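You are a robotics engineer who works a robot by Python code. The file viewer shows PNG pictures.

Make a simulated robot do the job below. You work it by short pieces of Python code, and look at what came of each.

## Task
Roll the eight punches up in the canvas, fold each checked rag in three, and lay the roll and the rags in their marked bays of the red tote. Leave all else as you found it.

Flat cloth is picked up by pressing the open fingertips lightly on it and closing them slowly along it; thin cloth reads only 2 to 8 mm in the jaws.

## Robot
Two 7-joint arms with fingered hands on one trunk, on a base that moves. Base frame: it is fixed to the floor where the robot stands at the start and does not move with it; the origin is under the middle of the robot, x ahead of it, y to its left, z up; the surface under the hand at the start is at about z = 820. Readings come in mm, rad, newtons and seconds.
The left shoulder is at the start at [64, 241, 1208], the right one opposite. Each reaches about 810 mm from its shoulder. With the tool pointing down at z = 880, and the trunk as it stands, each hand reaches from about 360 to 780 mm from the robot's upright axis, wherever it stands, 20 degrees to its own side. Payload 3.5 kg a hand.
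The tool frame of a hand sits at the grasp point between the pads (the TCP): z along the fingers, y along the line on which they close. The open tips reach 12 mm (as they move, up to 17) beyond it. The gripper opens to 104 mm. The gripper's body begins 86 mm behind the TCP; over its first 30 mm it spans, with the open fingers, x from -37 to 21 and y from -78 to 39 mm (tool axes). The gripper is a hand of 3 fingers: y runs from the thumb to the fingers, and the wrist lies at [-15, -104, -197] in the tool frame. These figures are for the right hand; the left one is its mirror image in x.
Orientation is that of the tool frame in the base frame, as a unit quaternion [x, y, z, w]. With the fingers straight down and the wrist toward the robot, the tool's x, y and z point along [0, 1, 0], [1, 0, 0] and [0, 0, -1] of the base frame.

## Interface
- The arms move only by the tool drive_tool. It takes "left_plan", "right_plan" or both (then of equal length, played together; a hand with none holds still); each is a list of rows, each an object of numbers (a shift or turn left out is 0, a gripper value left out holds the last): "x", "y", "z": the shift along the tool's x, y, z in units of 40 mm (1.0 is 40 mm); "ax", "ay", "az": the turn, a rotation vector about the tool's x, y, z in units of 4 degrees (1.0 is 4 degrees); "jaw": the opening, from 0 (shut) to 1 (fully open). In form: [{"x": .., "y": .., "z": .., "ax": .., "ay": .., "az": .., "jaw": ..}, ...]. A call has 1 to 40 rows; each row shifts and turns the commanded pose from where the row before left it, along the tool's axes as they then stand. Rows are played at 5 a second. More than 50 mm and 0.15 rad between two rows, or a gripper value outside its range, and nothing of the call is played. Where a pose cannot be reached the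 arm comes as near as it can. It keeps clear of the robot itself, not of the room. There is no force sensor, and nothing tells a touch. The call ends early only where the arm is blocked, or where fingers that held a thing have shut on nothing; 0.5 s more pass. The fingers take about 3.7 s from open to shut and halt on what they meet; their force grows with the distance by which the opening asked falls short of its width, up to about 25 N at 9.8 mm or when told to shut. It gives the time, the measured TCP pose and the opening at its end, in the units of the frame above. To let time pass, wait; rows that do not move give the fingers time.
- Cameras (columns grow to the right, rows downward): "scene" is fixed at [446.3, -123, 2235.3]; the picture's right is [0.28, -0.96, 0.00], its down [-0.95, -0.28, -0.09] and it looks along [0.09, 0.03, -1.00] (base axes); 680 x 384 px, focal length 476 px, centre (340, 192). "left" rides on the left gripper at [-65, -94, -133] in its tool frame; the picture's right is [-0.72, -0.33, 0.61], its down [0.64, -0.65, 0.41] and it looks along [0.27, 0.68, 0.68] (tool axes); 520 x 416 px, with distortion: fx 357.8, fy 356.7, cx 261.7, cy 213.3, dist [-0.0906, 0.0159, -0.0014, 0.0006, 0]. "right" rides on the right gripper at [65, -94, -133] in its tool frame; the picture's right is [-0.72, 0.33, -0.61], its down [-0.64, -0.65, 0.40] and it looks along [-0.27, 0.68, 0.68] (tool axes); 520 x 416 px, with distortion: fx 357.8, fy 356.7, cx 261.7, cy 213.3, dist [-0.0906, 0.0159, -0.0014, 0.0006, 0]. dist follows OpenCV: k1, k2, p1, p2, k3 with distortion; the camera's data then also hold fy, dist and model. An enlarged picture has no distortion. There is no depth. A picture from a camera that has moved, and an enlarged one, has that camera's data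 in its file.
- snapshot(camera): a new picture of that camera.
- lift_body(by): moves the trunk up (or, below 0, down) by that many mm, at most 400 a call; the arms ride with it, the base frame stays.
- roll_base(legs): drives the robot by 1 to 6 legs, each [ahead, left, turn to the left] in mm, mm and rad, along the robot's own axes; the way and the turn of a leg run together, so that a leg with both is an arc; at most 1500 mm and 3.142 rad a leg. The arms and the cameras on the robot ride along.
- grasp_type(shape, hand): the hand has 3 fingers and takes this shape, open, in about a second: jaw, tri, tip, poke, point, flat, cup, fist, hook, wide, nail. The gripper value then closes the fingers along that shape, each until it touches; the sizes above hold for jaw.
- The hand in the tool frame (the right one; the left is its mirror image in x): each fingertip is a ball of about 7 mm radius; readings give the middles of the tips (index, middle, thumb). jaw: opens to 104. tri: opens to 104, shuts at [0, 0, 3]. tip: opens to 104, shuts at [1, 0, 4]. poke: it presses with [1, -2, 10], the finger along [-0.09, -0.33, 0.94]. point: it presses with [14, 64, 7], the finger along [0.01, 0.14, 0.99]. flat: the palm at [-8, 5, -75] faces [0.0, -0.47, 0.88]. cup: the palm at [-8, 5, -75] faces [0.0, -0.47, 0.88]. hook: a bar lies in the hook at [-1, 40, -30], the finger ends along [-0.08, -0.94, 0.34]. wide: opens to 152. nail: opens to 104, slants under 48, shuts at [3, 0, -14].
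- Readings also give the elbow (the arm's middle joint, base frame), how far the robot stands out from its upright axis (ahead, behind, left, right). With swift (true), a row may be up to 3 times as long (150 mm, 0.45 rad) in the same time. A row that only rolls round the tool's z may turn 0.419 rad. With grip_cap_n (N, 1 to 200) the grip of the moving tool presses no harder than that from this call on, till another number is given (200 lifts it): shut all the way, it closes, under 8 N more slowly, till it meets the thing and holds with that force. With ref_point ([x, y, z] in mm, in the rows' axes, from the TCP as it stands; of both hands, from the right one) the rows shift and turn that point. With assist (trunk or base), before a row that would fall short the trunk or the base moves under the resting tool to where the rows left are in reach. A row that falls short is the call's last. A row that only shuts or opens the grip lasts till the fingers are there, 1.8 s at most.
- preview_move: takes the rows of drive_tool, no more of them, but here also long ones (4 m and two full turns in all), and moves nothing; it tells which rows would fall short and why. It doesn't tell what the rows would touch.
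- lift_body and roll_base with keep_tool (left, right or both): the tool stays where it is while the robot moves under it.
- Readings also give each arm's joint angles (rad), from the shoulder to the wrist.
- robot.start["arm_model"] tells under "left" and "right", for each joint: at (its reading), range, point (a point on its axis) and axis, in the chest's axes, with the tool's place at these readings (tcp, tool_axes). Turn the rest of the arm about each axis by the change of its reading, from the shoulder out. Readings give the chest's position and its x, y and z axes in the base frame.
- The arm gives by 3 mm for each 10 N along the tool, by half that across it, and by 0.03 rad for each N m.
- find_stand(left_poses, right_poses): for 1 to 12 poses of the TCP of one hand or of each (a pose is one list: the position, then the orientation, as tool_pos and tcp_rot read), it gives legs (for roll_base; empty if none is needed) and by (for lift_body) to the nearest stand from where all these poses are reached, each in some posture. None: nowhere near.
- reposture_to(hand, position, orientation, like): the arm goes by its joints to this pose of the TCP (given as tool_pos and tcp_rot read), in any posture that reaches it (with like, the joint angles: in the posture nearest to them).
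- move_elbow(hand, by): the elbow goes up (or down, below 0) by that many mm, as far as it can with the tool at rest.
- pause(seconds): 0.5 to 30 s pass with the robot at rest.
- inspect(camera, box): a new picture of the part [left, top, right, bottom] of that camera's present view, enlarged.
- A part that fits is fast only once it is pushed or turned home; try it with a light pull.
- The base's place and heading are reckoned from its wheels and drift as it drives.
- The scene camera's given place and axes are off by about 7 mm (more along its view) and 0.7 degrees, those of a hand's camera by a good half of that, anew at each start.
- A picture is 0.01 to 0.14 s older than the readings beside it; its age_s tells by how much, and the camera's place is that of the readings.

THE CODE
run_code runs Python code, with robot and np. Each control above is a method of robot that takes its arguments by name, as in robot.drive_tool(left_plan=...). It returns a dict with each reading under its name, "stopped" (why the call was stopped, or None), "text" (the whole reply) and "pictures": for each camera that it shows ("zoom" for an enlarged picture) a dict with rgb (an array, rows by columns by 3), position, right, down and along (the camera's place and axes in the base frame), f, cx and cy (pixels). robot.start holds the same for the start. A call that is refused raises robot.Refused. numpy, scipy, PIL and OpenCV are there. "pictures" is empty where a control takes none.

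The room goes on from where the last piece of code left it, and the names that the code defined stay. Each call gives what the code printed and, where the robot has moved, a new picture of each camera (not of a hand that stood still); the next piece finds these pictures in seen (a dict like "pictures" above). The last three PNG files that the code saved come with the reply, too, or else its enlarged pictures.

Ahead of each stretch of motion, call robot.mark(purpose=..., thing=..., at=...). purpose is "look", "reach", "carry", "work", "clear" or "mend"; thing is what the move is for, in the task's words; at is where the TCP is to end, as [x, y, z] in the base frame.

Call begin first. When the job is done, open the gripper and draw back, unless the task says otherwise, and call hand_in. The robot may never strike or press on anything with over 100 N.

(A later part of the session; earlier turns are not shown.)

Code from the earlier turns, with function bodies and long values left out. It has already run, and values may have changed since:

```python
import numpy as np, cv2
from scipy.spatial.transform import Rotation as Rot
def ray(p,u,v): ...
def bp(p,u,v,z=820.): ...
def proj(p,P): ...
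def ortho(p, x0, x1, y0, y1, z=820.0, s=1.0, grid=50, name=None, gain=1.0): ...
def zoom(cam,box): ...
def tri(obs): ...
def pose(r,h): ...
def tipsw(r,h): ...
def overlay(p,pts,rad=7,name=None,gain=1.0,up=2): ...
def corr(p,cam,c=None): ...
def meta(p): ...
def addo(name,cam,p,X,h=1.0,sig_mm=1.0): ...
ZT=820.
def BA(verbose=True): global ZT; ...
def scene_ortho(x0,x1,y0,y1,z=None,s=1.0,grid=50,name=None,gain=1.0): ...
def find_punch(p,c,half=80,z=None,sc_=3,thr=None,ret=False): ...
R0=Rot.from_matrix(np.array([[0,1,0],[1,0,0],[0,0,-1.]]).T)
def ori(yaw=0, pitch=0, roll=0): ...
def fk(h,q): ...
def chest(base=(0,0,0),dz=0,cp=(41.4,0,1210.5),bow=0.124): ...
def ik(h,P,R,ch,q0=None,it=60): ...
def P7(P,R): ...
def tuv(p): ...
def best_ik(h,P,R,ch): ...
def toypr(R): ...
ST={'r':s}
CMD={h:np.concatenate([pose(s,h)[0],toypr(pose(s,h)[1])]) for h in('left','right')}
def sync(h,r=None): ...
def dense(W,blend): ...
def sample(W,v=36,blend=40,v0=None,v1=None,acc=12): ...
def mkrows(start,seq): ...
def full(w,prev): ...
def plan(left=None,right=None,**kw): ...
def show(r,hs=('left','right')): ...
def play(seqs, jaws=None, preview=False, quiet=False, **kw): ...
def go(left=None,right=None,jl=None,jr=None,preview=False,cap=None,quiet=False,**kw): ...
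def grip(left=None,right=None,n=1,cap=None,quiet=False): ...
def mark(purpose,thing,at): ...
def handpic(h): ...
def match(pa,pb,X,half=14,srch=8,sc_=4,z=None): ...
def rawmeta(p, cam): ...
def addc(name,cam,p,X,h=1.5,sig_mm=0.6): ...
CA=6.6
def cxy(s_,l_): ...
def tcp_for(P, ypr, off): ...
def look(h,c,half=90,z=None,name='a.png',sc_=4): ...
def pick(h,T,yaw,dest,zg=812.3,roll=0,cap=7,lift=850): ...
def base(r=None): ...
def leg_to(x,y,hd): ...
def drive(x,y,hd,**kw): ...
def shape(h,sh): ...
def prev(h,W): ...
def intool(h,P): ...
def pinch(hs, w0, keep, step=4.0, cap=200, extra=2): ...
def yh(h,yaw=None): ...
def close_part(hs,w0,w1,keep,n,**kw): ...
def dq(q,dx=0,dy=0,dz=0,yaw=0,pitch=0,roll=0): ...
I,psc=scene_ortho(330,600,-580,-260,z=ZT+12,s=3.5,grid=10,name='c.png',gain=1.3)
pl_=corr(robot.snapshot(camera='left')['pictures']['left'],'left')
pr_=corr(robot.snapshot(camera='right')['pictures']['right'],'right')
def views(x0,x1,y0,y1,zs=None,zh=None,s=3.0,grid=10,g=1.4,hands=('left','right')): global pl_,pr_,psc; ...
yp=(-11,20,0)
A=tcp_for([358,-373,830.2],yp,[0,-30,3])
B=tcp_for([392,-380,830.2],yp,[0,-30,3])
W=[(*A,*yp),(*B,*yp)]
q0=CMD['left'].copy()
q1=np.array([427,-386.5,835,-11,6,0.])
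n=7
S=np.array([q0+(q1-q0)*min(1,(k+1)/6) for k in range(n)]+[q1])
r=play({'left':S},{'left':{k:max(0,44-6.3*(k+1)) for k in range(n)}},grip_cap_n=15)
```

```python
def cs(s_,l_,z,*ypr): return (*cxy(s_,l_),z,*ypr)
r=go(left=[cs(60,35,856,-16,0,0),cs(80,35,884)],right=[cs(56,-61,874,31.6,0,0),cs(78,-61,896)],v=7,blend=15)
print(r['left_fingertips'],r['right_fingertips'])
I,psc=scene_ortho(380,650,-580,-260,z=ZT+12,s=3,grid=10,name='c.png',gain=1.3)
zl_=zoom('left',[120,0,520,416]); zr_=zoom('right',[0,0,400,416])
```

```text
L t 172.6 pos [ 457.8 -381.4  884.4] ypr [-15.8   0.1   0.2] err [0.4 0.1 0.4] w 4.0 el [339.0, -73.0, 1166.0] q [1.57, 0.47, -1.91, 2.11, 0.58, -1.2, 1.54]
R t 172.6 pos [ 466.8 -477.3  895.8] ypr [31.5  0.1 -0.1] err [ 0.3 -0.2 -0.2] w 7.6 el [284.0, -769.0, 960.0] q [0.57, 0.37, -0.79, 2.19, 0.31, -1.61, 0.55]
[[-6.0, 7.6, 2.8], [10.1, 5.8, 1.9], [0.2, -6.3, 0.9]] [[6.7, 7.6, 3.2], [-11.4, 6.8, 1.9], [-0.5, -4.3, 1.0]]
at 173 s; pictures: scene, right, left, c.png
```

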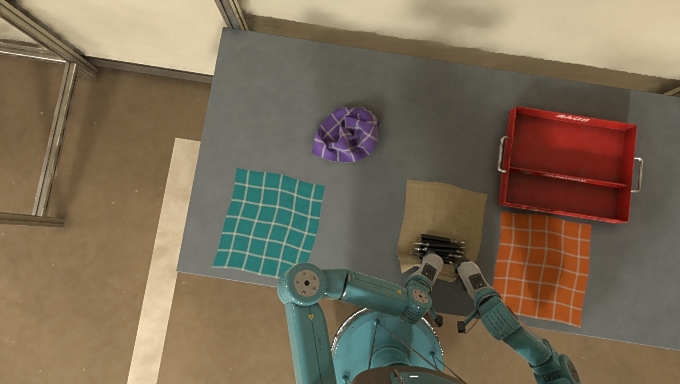

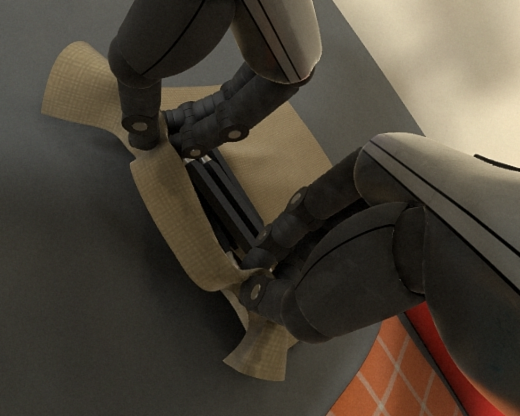

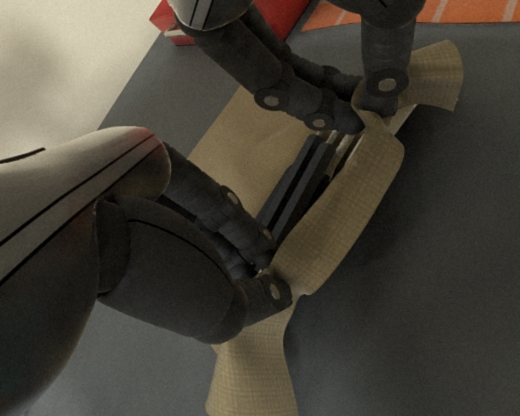

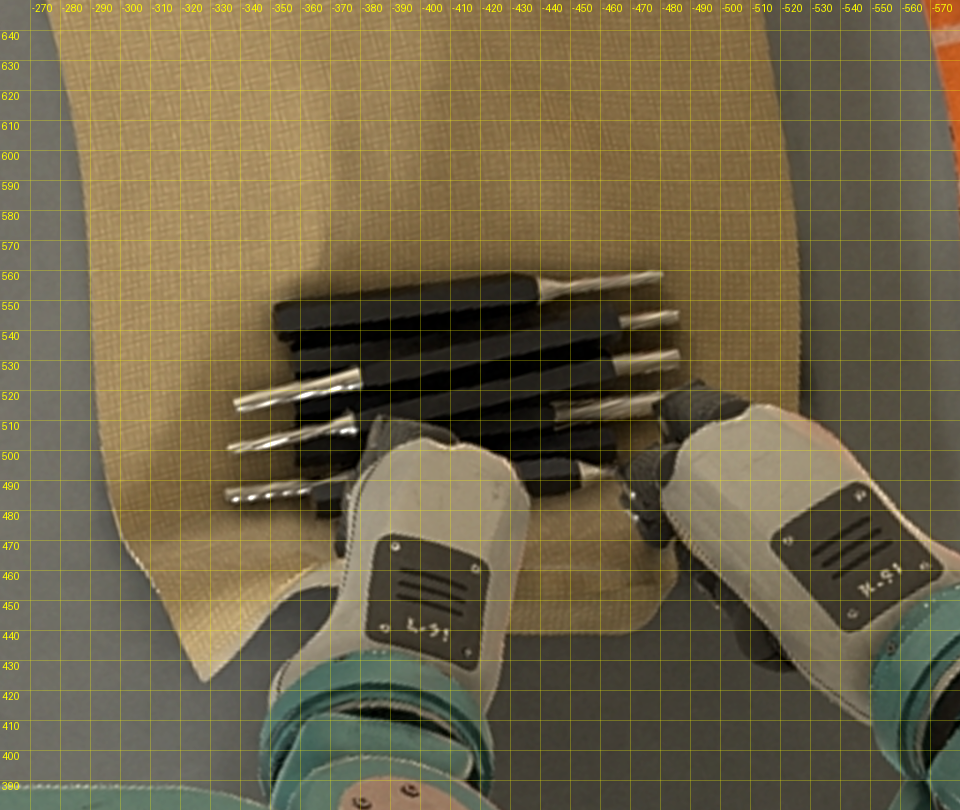

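```python
WL=[cs(112,35,890,-16,-10,0),cs(145,35,874,-16,-22,0),cs(163,35,861,-16,-28,0)]
WR=[cs(112,-61,900,31.6,-10,0),cs(150,-61,880,31.6,-22,0),cs(171,-61,861,31.6,-28,0)]
r=go(left=WL,right=WR,v=9,blend=20,preview=True)
if 'every row' in r['text']:
    r=go(left=WL,right=WR,v=9,blend=20)
    I,psc=scene_ortho(400,760,-580,-240,z=ZT+12,s=2.6,grid=10,name='c.png',gain=1.3)
    zl_=zoom('left',[120,0,520,416]); zr_=zoom('right',[0,0,400,416])
```

```text
16 rows; every row is in reach
left fingertips at the last pose, as now bent (base frame): [[543.0, -379.0, 856.0], [547.0, -362.0, 857.0], [535.0, -370.0, 864.0]]
right fingertips at the last pose, as now bent (base frame): [[561.0, -459.0, 855.0], [569.0, -473.0, 856.0], [556.0, -469.0, 862.0]]
L t 176.6 pos [ 539.6 -370.1  859.5] ypr [-18.6 -26.4  -3.6] err [-0.3  1.9 -1.5] w 4.0 el [366.0, -141.0, 1165.0] q [1.56, 0.23, -1.82, 1.28, 1.45, -1.09, 0.7]
R t 176.6 pos [ 560.4 -468.   863.9] ypr [ 34.6 -25.7   4.1] err [ 1.5 -1.6  2.9] w 6.8 el [383.0, -701.0, 1042.0] q [1.04, 0.19, -0.9, 1.3, 0.79, -1.6, 0.34]
at 177 s; pictures: scene, right, left, c.png
```

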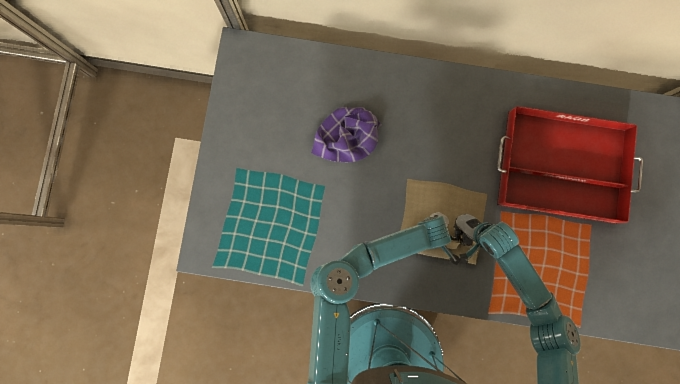

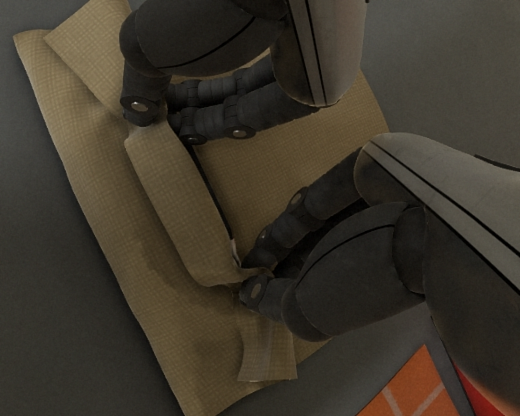

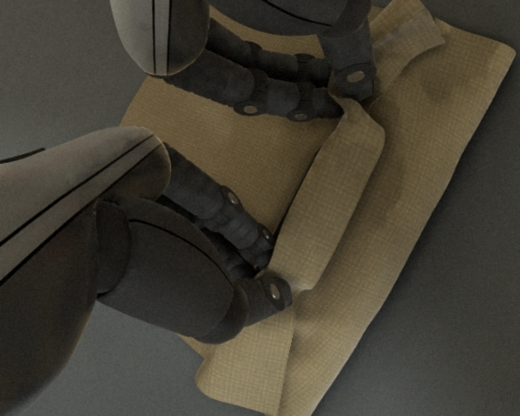

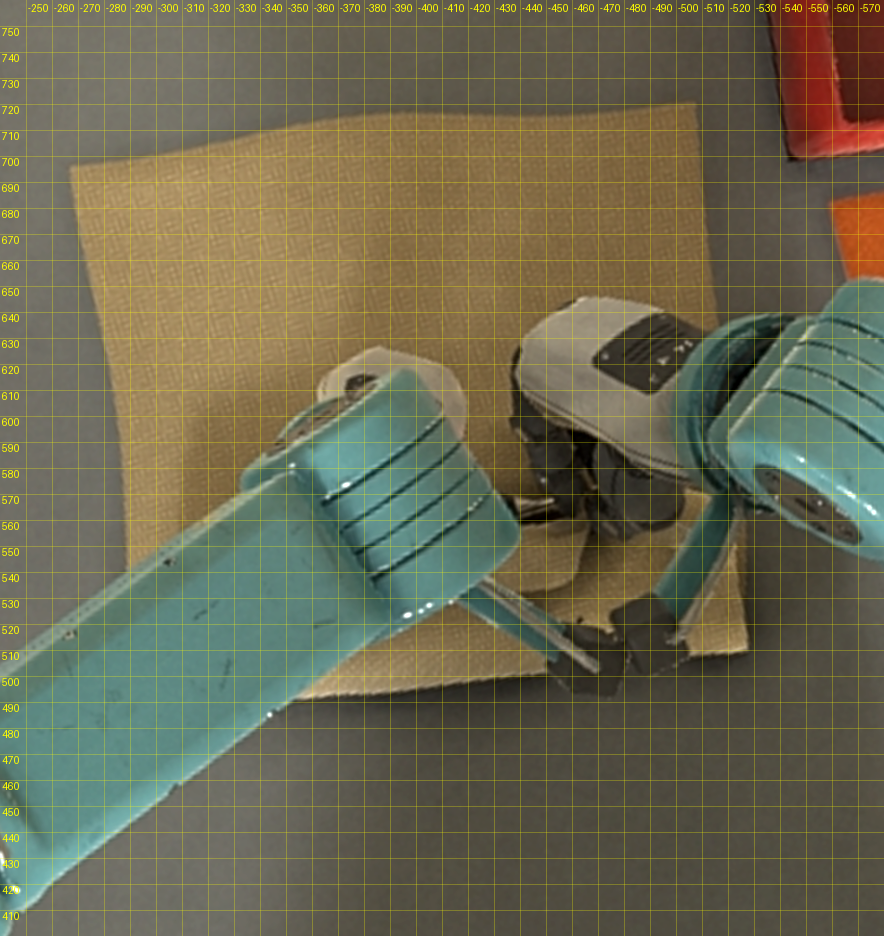

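```python
def ypr2(hd,pitch=0,yaw=0,roll=0):
    # heading, then pitch about the heading's lateral axis, roll about its forward axis, then yaw about the tool's own axis
    R=Rot.from_euler('z',hd,degrees=True)*Rot.from_euler('y',-pitch,degrees=True)*Rot.from_euler('x',roll,degrees=True)*Rot.from_euler('z',yaw,degrees=True)*R0
    v=toypr(R); v[0]+=360*np.round((hd+yaw-v[0])/360); return tuple(v)
HB=[((65,-94,-133),21),((45,-88,-143),12),((25,-82,-152),12),((-3,20,-80),26),((-3,-5,-100),30),((-5,-35,-115),34),((0,-50,-75),24),((-10,-65,-155),42),((-15,-104,-197),52),((-3,35,-50),20),((-3,18,-15),18),((0,-25,-25),14),((0,0,0),16)]
def spheres(h,q):
    R=ori(*q[3:]); P=np.array([c for c,_ in HB],float)
    if h=='left': P[:,0]*=-1
    return q[:3]+R.apply(P),np.array([r_ for _,r_ in HB],float)
def gap(qL,qR):
    A,ra=spheres('left',qL); B,rb=spheres('right',qR)
    D=np.linalg.norm(A[:,None]-B[None],axis=2)-ra[:,None]-rb[None]; i=np.unravel_index(D.argmin(),D.shape); return round(D.min(),1),i
def clearance(seqs):
    n=len(next(iter(seqs.values()))); g=[gap(seqs['left'][k] if 'left' in seqs else CMD['left'],seqs['right'][k] if 'right' in seqs else CMD['right']) for k in range(n)]
    k=int(np.argmin([x[0] for x in g])); return g[k],k,n
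meas=lambda h: np.concatenate([pose(ST['r'],h)[0],toypr(pose(ST['r'],h)[1])])
print('cmd gap',gap(CMD['left'],CMD['right']),'measured gap',gap(meas('left'),meas('right')))
WL=[cs(163,35,861,*ypr2(CA,-26,-25,-4))]; WR=[cs(171,-61,861,*ypr2(CA,-26,25,4))]
sq=plan(WL,WR,v=12); print(gap(sq['left'][-1],sq['right'][-1]),WL,WR)
mark('mend','canvas',WL[0])
r=go(left=WL,right=WR,v=12)
I,psc=scene_ortho(400,760,-580,-240,z=ZT+12,s=2.6,grid=10,name='c.png',gain=1.3)
```

```text
cmd gap (np.float64(-33.4), (np.int64(0), np.int64(0))) measured gap (np.float64(-19.5), (np.int64(0), np.int64(0)))
(np.float64(34.7), (np.int64(0), np.int64(0))) [(np.float64(539.8969605256143), np.float64(-371.9971976736488), 861, np.float64(-20.3974007091708), np.float64(-21.76511262846868), np.float64(-15.109748599200838))] [(np.float64(558.8779090977326), np.float64(-466.44148596734397), 861, np.float64(33.5974007091708), np.float64(-21.765112628468668), np.float64(15.109748599200833))]
L t 178.7 pos [ 540.  -372.   861.7] ypr [-20.5 -21.8 -15. ] err [ 0.1 -0.   0.7] w 4.0 el [353.0, -106.0, 1154.0] q [1.52, 0.36, -1.76, 1.36, 1.5, -0.94, 0.68]
R t 178.7 pos [ 559.7 -467.1  861.6] ypr [ 33.4 -21.7  14.9] err [ 0.8 -0.7  0.6] w 6.8 el [369.0, -723.0, 1023.0] q [0.95, 0.25, -0.79, 1.36, 0.86, -1.51, 0.37]
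at 179 s; pictures: scene, right, left, c.png
```

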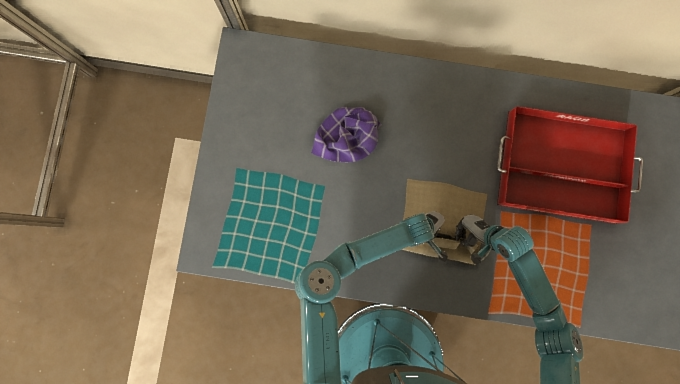

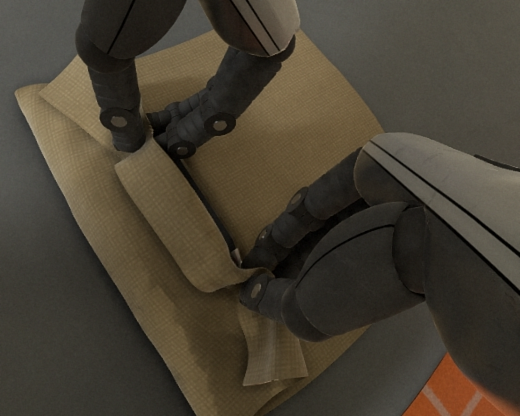

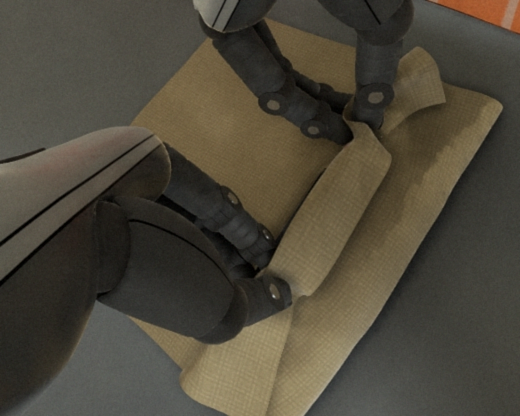

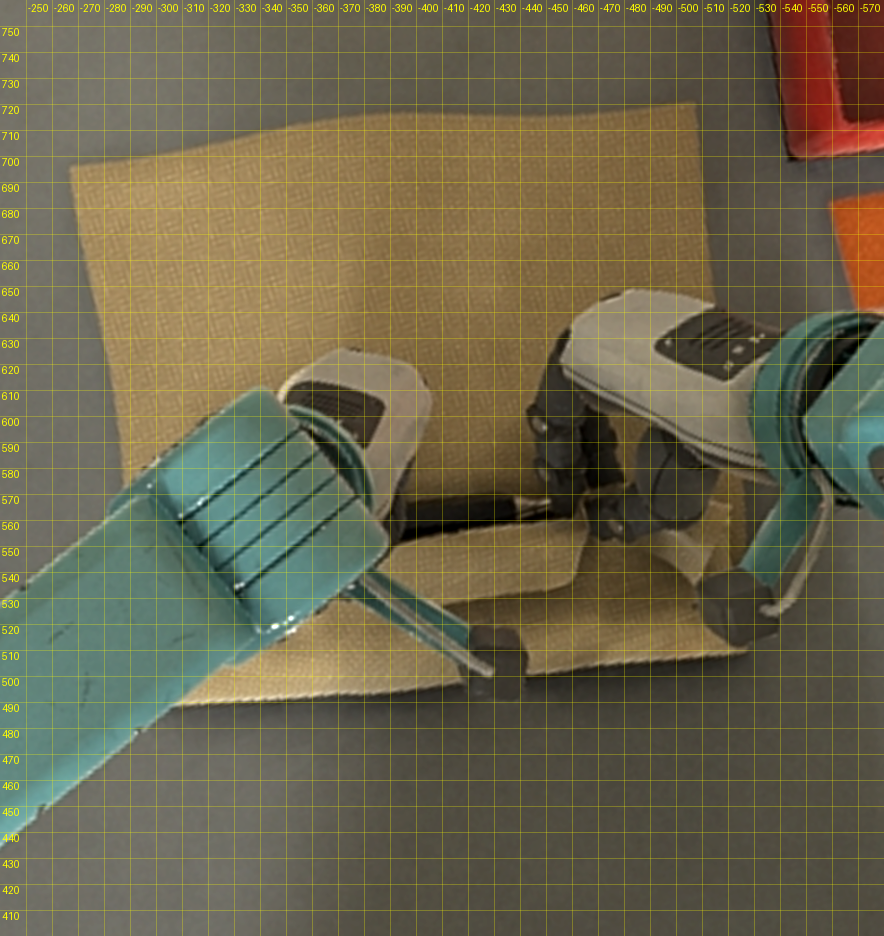

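```python
mark('clear','canvas',cs(290,-45,880))
q=CMD['right'].copy()
play({'right':np.array([dq(q,dz=1.5)])},{'right':{0:26}},quiet=True)
WR=[cs(178,-61,890),cs(280,-55,885,*ypr2(CA,0,15,0))]
print(clearance(plan(None,WR)))
r=go(right=WR,jr={2:50},v=20,blend=25)
I,psc=scene_ortho(400,760,-580,-240,z=ZT+12,s=2.6,grid=10,name='c.png',gain=1.3)
zl_=zoom('left',[120,0,520,416])
```

```text
((np.float64(24.2), (np.int64(0), np.int64(0))), 5, 8)
R t 181.9 pos [ 666.1 -448.2  885.7] ypr [21.5 -0.1 -0.1] err [-0.4 -0.2  0.7] w 48.2 el [382.0, -698.0, 1038.0] q [1.03, 0.18, -0.86, 1.27, 0.45, -1.24, 0.51]
at 182 s; pictures: scene, right, c.png
```

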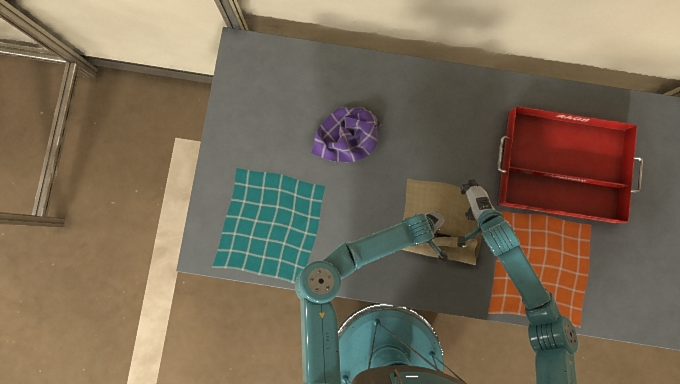

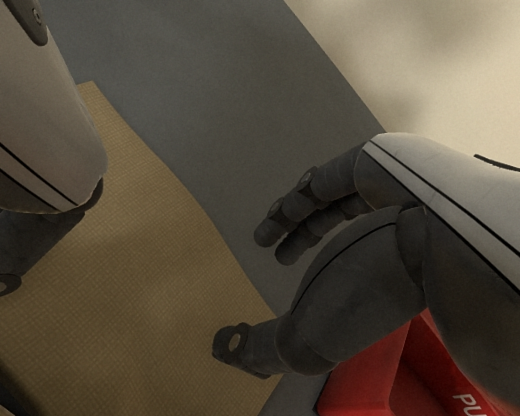

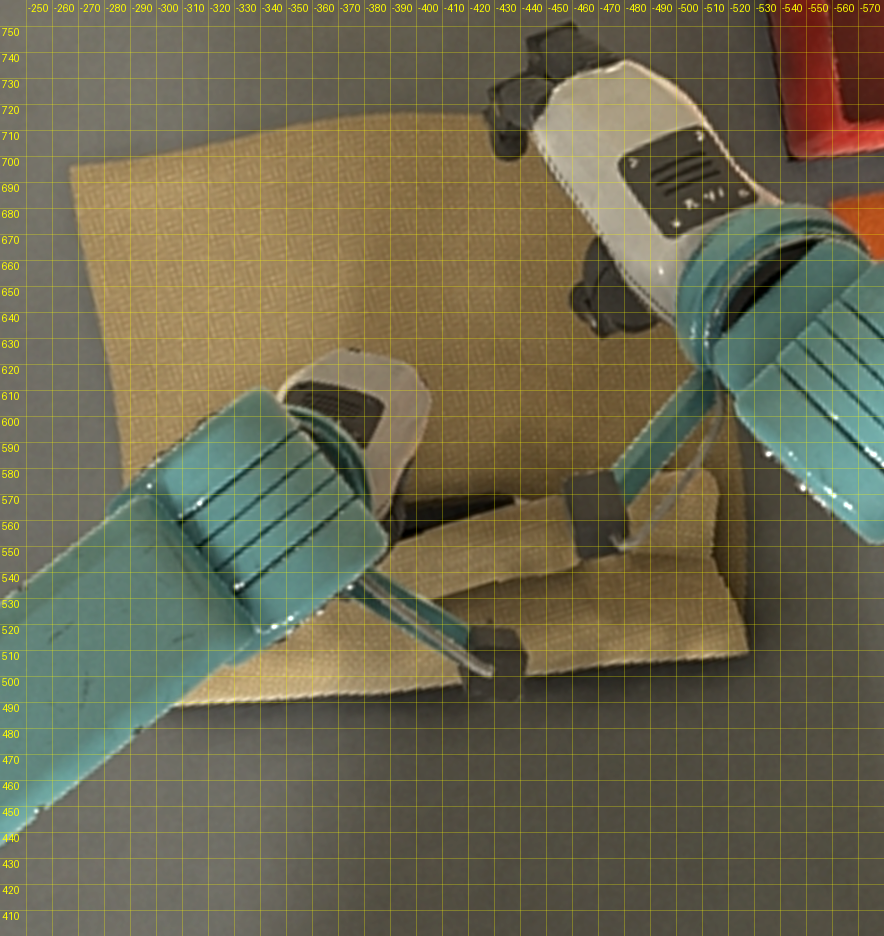

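```python
zl_=zoom('left',[200,20,520,300])
```

```text
at 182 s; pictures: 311_zoom.png
```

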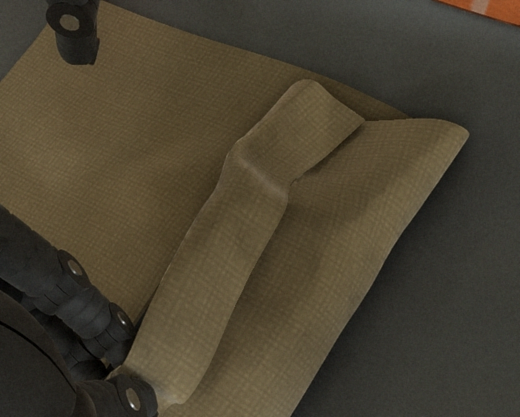

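```python
mark('clear','canvas',cs(140,30,885))
q=CMD['left'].copy()
play({'left':np.array([dq(q,dz=2)])},{'left':{0:24}},quiet=True)
WL=[cs(166,35,886),cs(140,30,886,*ypr2(CA,0,-25,0))]
print(clearance(plan(WL,None)))
r=go(left=WL,v=16,blend=15)
I,psc=scene_ortho(400,760,-580,-240,z=ZT+22,s=2.6,grid=10,name='c.png',gain=1.3)
zl_=zoom('left',[200,20,520,330])
```

```text
((np.float64(14.6), (np.int64(4), np.int64(0))), 3, 7)
L t 185.1 pos [ 518.2 -379.1  886.6] ypr [-18.6   0.2   0. ] err [0.6 0.5 0.6] w 24.4 el [342.0, -77.0, 1168.0] q [1.58, 0.46, -1.86, 1.89, 0.7, -1.03, 1.32]
at 185 s; pictures: scene, left, c.png
```

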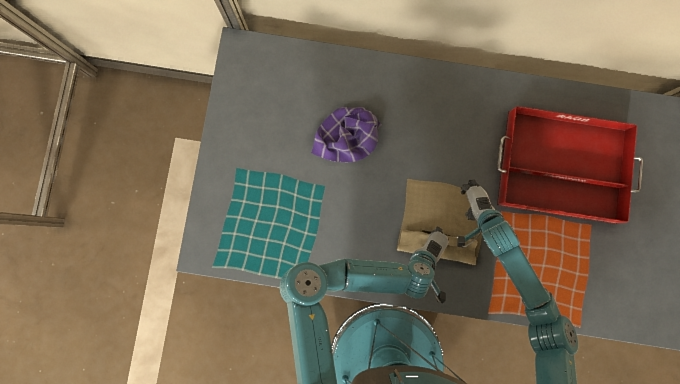

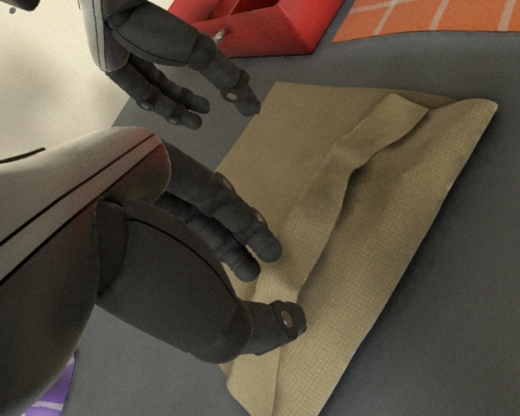

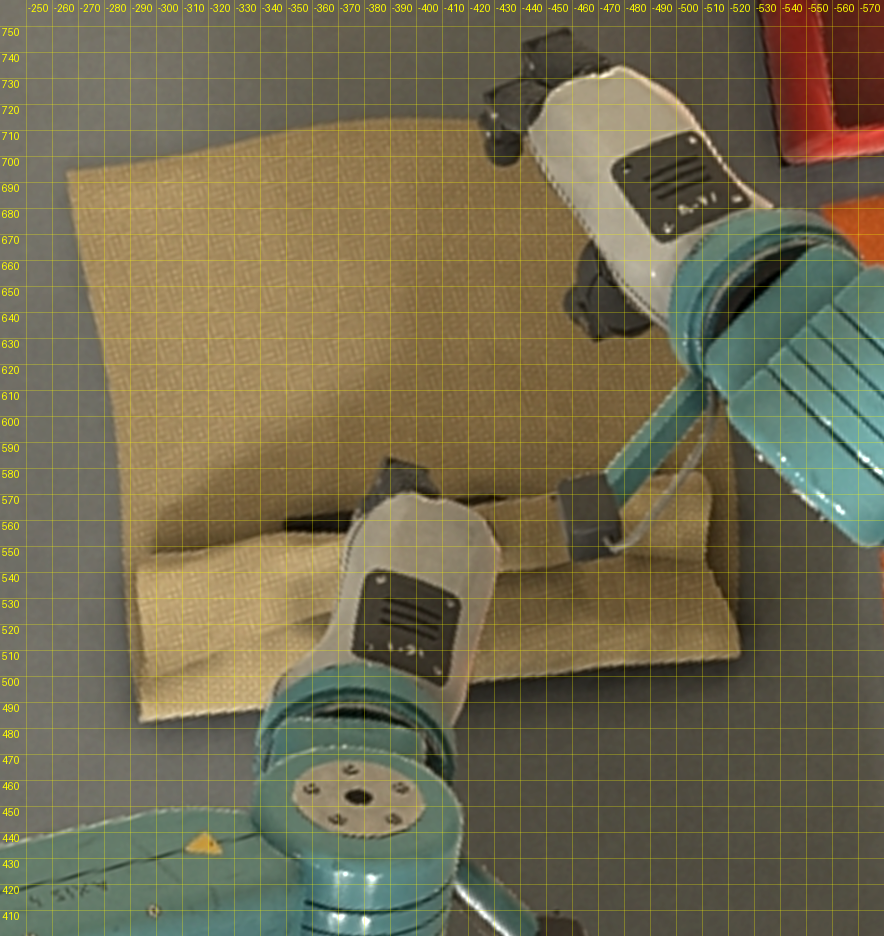

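```python
pl_=corr(robot.snapshot(camera='left')['pictures']['left'],'left'); zl2=corr(zl_,'left')
for nm,z in(('a.png',840),('b.png',850)):
    ortho(zl2,460,620,-560,-270,z=z,s=3.5,grid=10,name=nm,gain=1.7)
I,psc=scene_ortho(460,620,-560,-270,z=845,s=3.5,grid=10,name='c.png',gain=1.5)
print(pl_['position'])
```

```text
[ 409.1 -409.6 1018.9]
at 185 s; pictures: a.png, b.png, c.png
```

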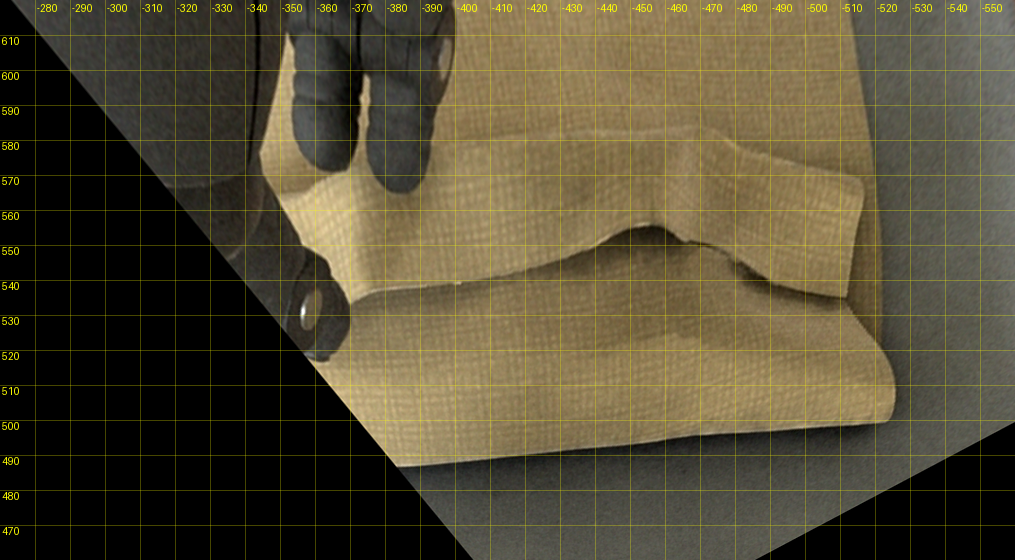

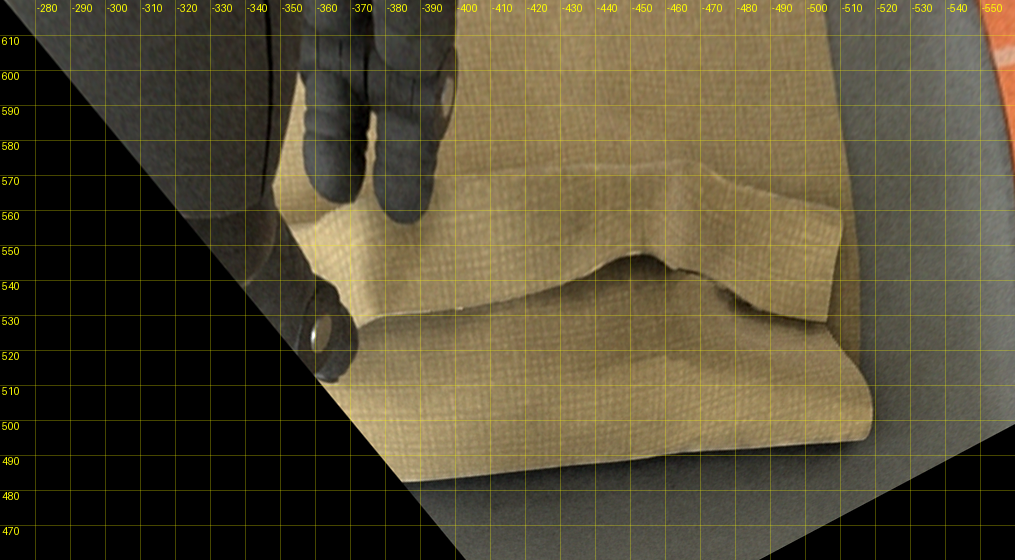

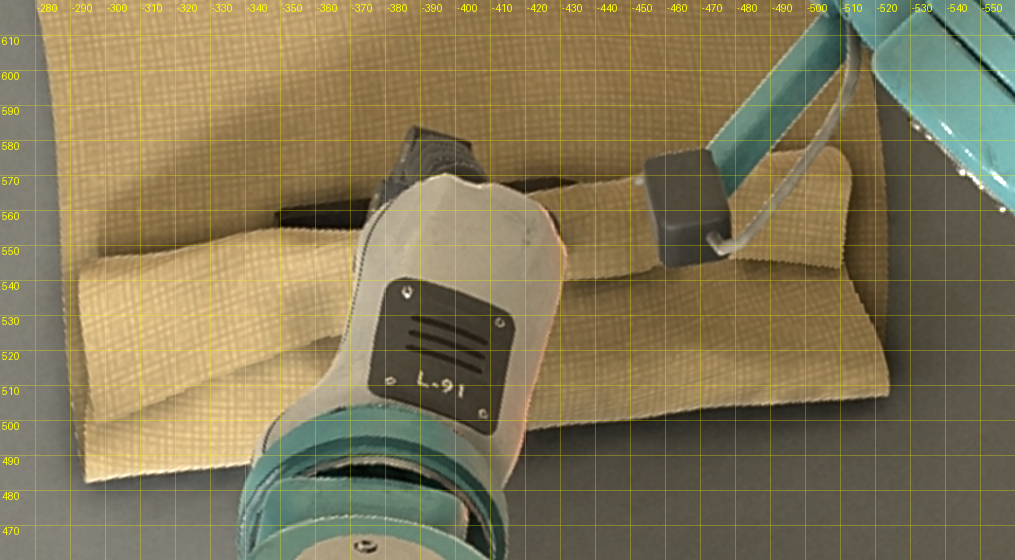

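```python
oL=ypr2(CA,12,-25,-4); oR=ypr2(CA,12,25,4); TH=[0,-38,3]
def th(P,o): return (*tcp_for(P,o,TH),*o)
WL=[th([503,-368,866],oL),th([505,-368,853],oL)]
WR=[th([520,-456,872],oR),th([520,-456,855.5],oR)]
print(WL,WR,clearance(plan(WL,WR)))
mark('work','canvas',th([610,-480,835],oR))
r=go(left=WL,right=WR,jl=60,jr=60,v=16,blend=8,preview=True)
if 'every row' in r['text']:
    r=go(left=WL,right=WR,jl=60,jr=60,v=16,blend=8)
    zl_=zoom('left',[200,20,520,416]); zr_=zoom('right',[0,20,320,416])
```

```text
[(np.float64(537.4316744854484), np.float64(-379.93270669705646), np.float64(877.1834834917455), np.float64(-18.98859183966769), np.float64(12.548627467080115), np.float64(1.5279697506120902)), (np.float64(539.4316744854484), np.float64(-379.93270669705646), np.float64(864.1834834917455), np.float64(-18.98859183966769), np.float64(12.548627467080115), np.float64(1.5279697506120902))] [(np.float64(550.7971079125806), np.float64(-436.52006567745354), np.float64(883.1834834917455), np.float64(32.188591839667694), np.float64(12.548627467080127), np.float64(-1.5279697506120948)), (np.float64(550.7971079125806), np.float64(-436.52006567745354), np.float64(866.6834834917455), np.float64(32.188591839667694), np.float64(12.548627467080127), np.float64(-1.5279697506120948))] ((np.float64(-3.8), (np.int64(0), np.int64(0))), 6, 7)
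9 rows; every row is in reach
left fingertips at the last pose, as now bent (base frame): [[556.0, -391.0, 865.0], [561.0, -375.0, 865.0], [522.0, -373.0, 858.0]]
right fingertips at the last pose, as now bent (base frame): [[575.0, -415.0, 870.0], [584.0, -429.0, 870.0], [524.0, -453.0, 857.0]]
L t 187.4 pos [ 537.9 -379.5  864.5] ypr [-19.3  12.7   1.6] err [-1.5  0.4  0.3] w 58.0 el [331.0, -71.0, 1134.0] q [1.45, 0.48, -1.89, 1.89, 0.28, -0.99, 1.49]
R t 187.4 pos [ 551.8 -437.3  867.9] ypr [31.8 12.6 -1.1] err [ 1.  -0.8  1.2] w 58.8 el [314.0, -769.0, 979.0] q [0.71, 0.39, -0.96, 1.88, 0.2, -1.16, 0.66]
at 187 s; pictures: scene, right, left, 321_zoom.png, 322_zoom.png
```

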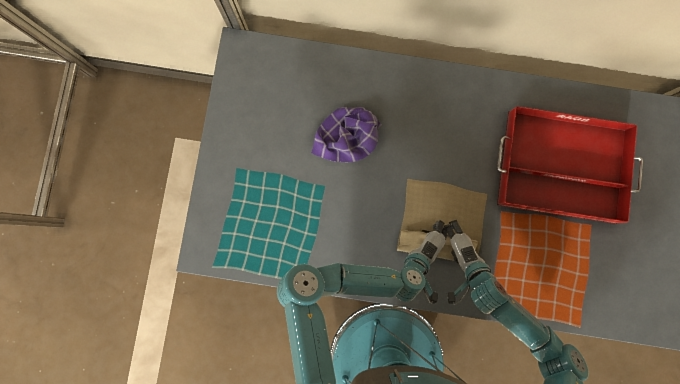

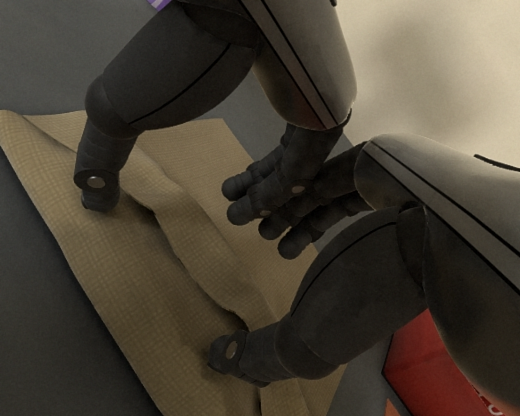

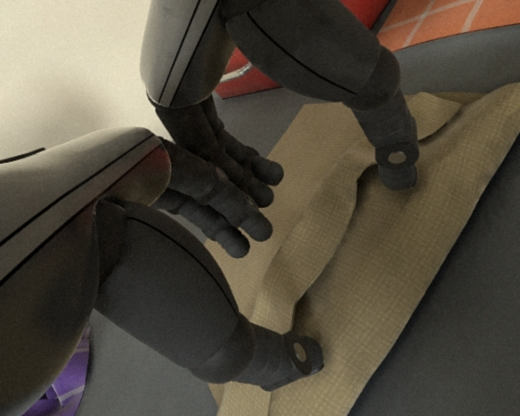

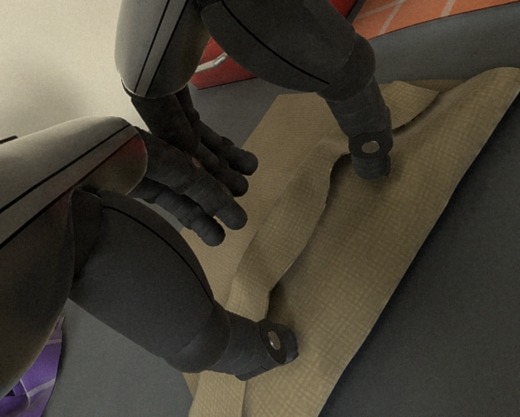

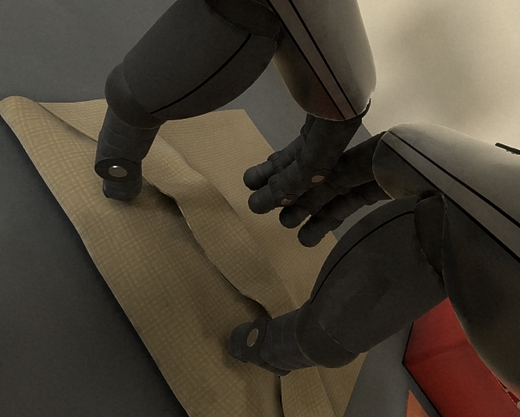

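```python
def go(left=None,right=None,jl=None,jr=None,preview=False,cap=None,quiet=False,mingap=6,**kw):
    seqs=plan(left,right,**kw); jaws={}
    for h,j in(('left',jl),('right',jr)):
        if j is not None: jaws[h]=j if isinstance(j,dict) else {0:j}
    (g,ij),k,n=clearance(seqs); g0=gap(CMD['left'],CMD['right'])[0]
    if g<mingap and g<g0: raise RuntimeError(f'hands too close: {g} spheres {ij} row {k}/{n}')
    if preview: return play(seqs,jaws,True)
    if n<=40:
        rows={h:mkrows(CMD[h],q) for h,q in seqs.items()}
        t=robot.preview_move(**{h+'_plan':rows[h] for h in rows})['text']
        if 'every row is in reach' not in t: raise RuntimeError('not in reach: '+t[:400])
    return play(seqs,jaws,False,quiet,**({} if cap is None else dict(grip_cap_n=cap)))
WL=[th([560,-350,852],oL),th([585,-341,843],oL),th([606,-337,832],oL)]
WR=[th([572,-470,855],oR),th([597,-477,844],oR),th([620,-480,832],oR)]
r=go(left=WL,right=WR,v=11,blend=15)
I,psc=scene_ortho(460,740,-560,-250,z=840,s=3,grid=10,name='c.png',gain=1.5)
zl_=zoom('left',[200,20,520,416]); zr_=zoom('right',[0,20,320,416])
```

```text
L t 190.2 pos [ 640.5 -348.8  844.2] ypr [-19.2  12.6   1.6] err [0.1 0.1 1. ] w 60.0 el [345.0, -99.0, 1135.0] q [1.47, 0.38, -1.9, 1.42, 0.46, -0.63, 1.3]
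R t 190.2 pos [ 651.2 -461.5  844.1] ypr [32.3 12.6 -1.3] err [ 0.4 -1.   0.9] w 60.8 el [346.0, -755.0, 1004.0] q [0.85, 0.36, -0.93, 1.46, 0.4, -0.88, 0.45]
at 190 s; pictures: scene, right, left, c.png
```

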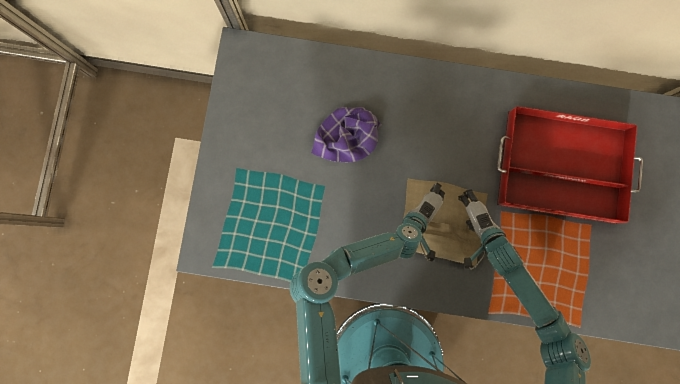

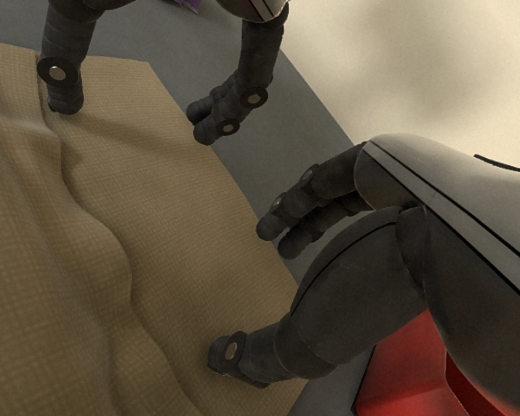

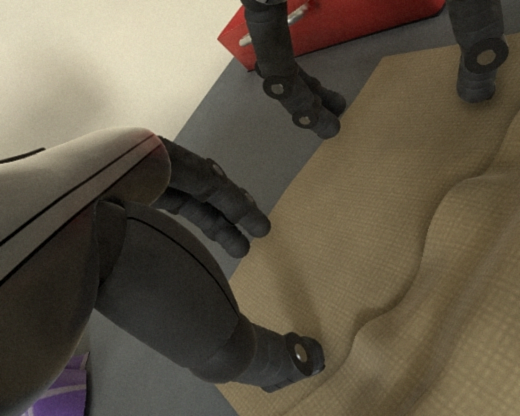

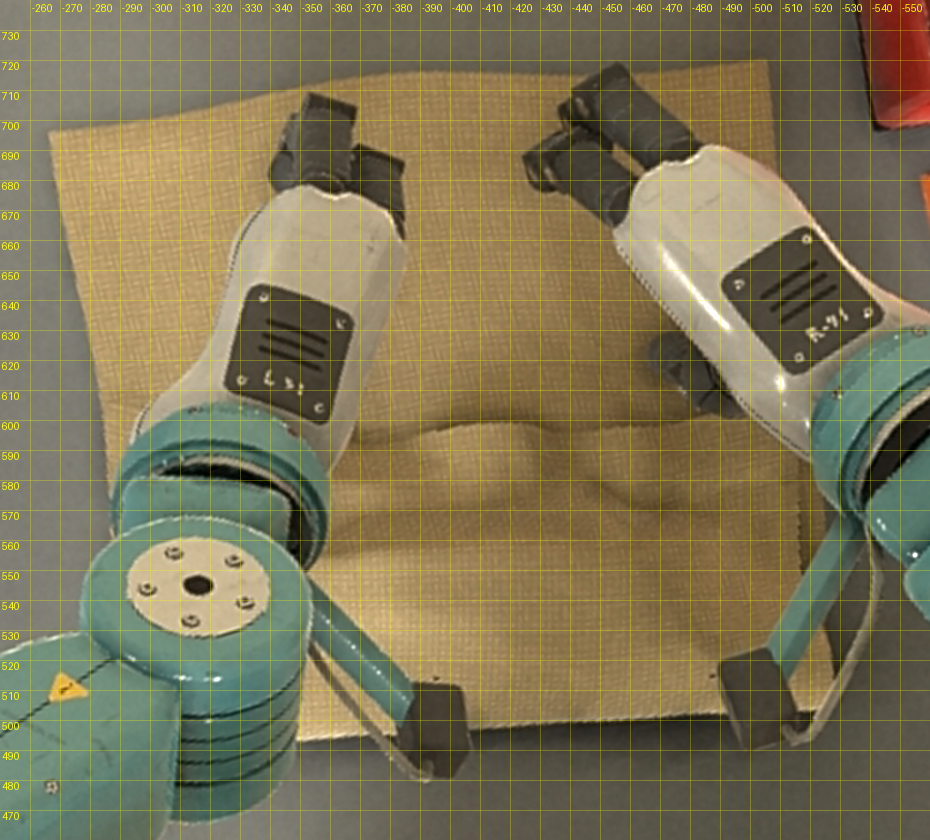

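```python
views(560,760,-540,-240,s=3.2,g=1.5)
```

```text
[ 505.6 -373.1  951.2] [ 508.2 -468.3  955.1]
at 190 s; pictures: c.png, a.png, b.png
```

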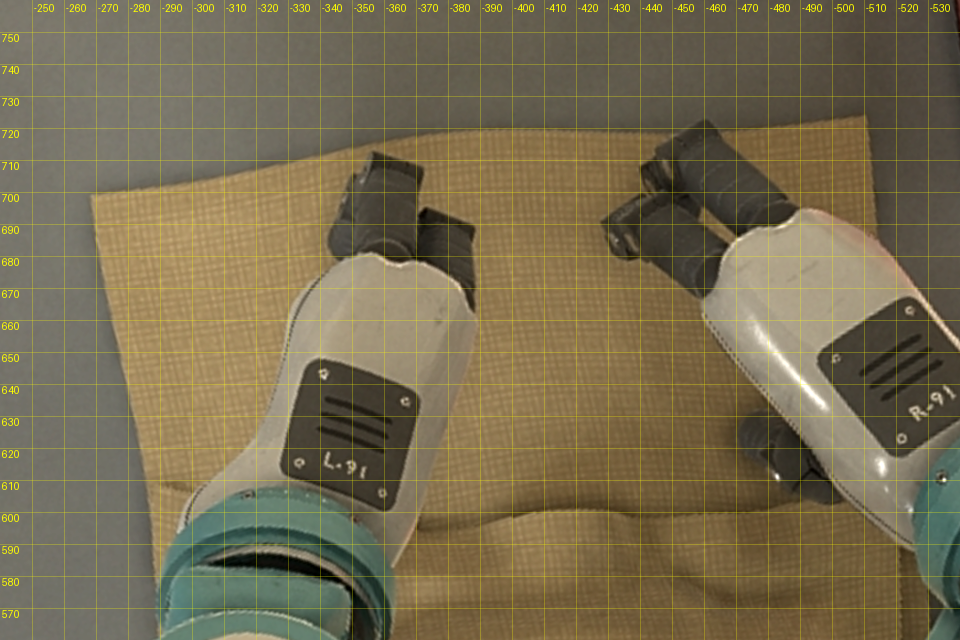

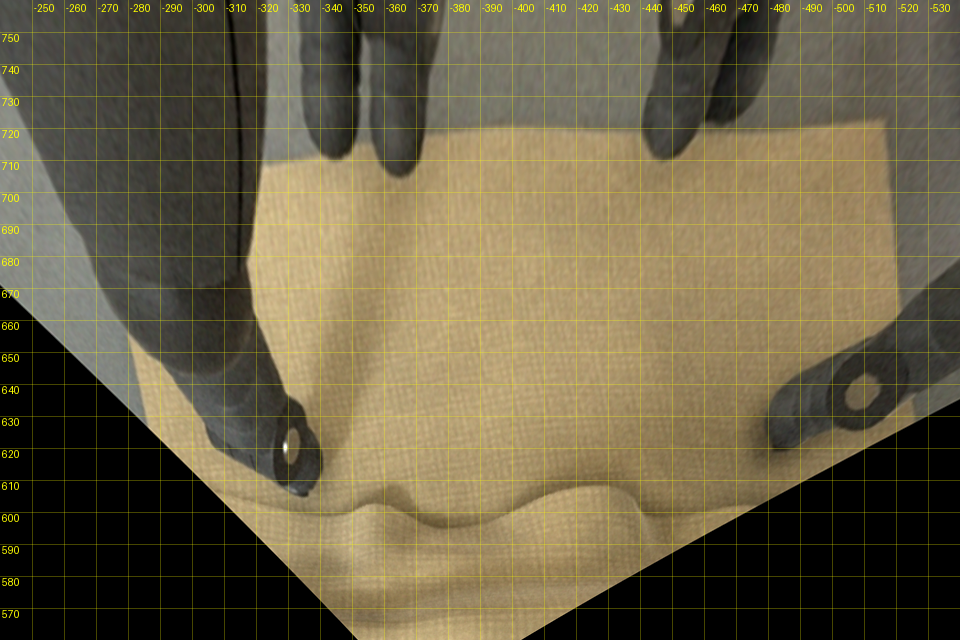

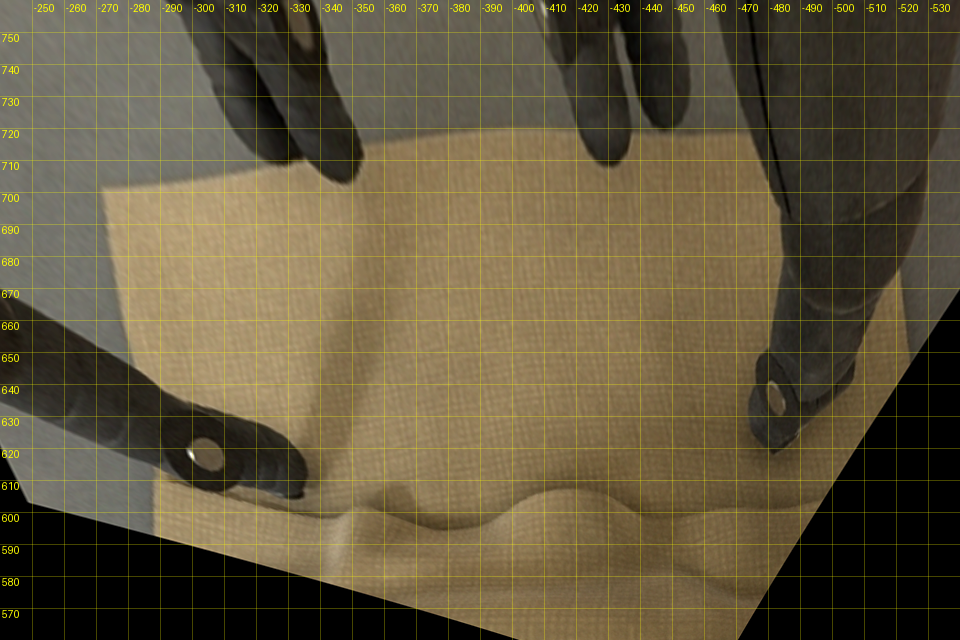

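```python
W0=36
oL=(CA-20,0.8,0); oR=(CA+20,0,0)
pL=np.array([702,-335])-yh('left',oL[0])*25; pR=np.array([710,-452])-yh('right',oR[0])*25
mark('reach','canvas',(*pL,829))
r=go(left=[(*(pL-[15,0]),850,*oL),(*pL,842),(*pL,829.2)],right=[(*(pR-[15,0]),850,*oR),(*pR,842),(*pR,829)],jl=W0,jr=W0,v=12,v1=3,blend=8)
print(r['left_fingertips'],r['right_fingertips'])
mark('work','canvas',(470,-355,845))
r=close_part(['left','right'],W0,14,{'left':-1,'right':-1},4,grip_cap_n=15)
zl_=zoom('left',[150,100,480,416]); zr_=zoom('right',[40,100,370,416])
```

```text
L t 192.5 pos [ 677.6 -329.3  833.1] ypr [-13.5   0.9  -0.1] err [-0.1 -0.1  3.9] w 35.8 el [366.0, -152.0, 1150.0] q [1.53, 0.19, -2.0, 0.99, 1.16, -0.56, 0.83]
R t 192.5 pos [ 688.  -463.4  832.9] ypr [26.7  0.4  0.1] err [ 0.4 -0.2  3.9] w 35.2 el [382.0, -698.0, 1040.0] q [1.03, 0.18, -0.92, 1.04, 0.57, -0.98, 0.33]
[[-6.2, 25.6, 3.8], [10.8, 25.5, 4.7], [0.0, -26.4, 2.4]] [[5.9, 24.9, 4.0], [-11.1, 25.5, 4.0], [0.2, -26.1, 3.1]]
L t 193.8 pos [ 667.5 -327.3  830.7] ypr [-13.6   1.1  -0.1] err [ 0.5 -0.6  1.5] w 15.6 el [365.0, -142.0, 1156.0] q [1.56, 0.22, -2.04, 1.08, 1.09, -0.55, 0.94]
R t 193.8 pos [ 678.4 -467.9  831. ] ypr [26.7  0.2  0.1] err [0.6 0.2 2. ] w 15.2 el [379.0, -711.0, 1034.9] q [1.02, 0.22, -0.95, 1.12, 0.57, -1.0, 0.38]
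[[-5.7, 8.6, 0.9], [10.7, 12.2, 1.6], [-1.1, -1.1, -1.5]]
[[5.4, 9.2, 1.8], [-11.5, 13.3, 1.2], [2.4, -3.3, -1.7]]
at 194 s; pictures: scene, right, left, 336_zoom.png, 337_zoom.png
```

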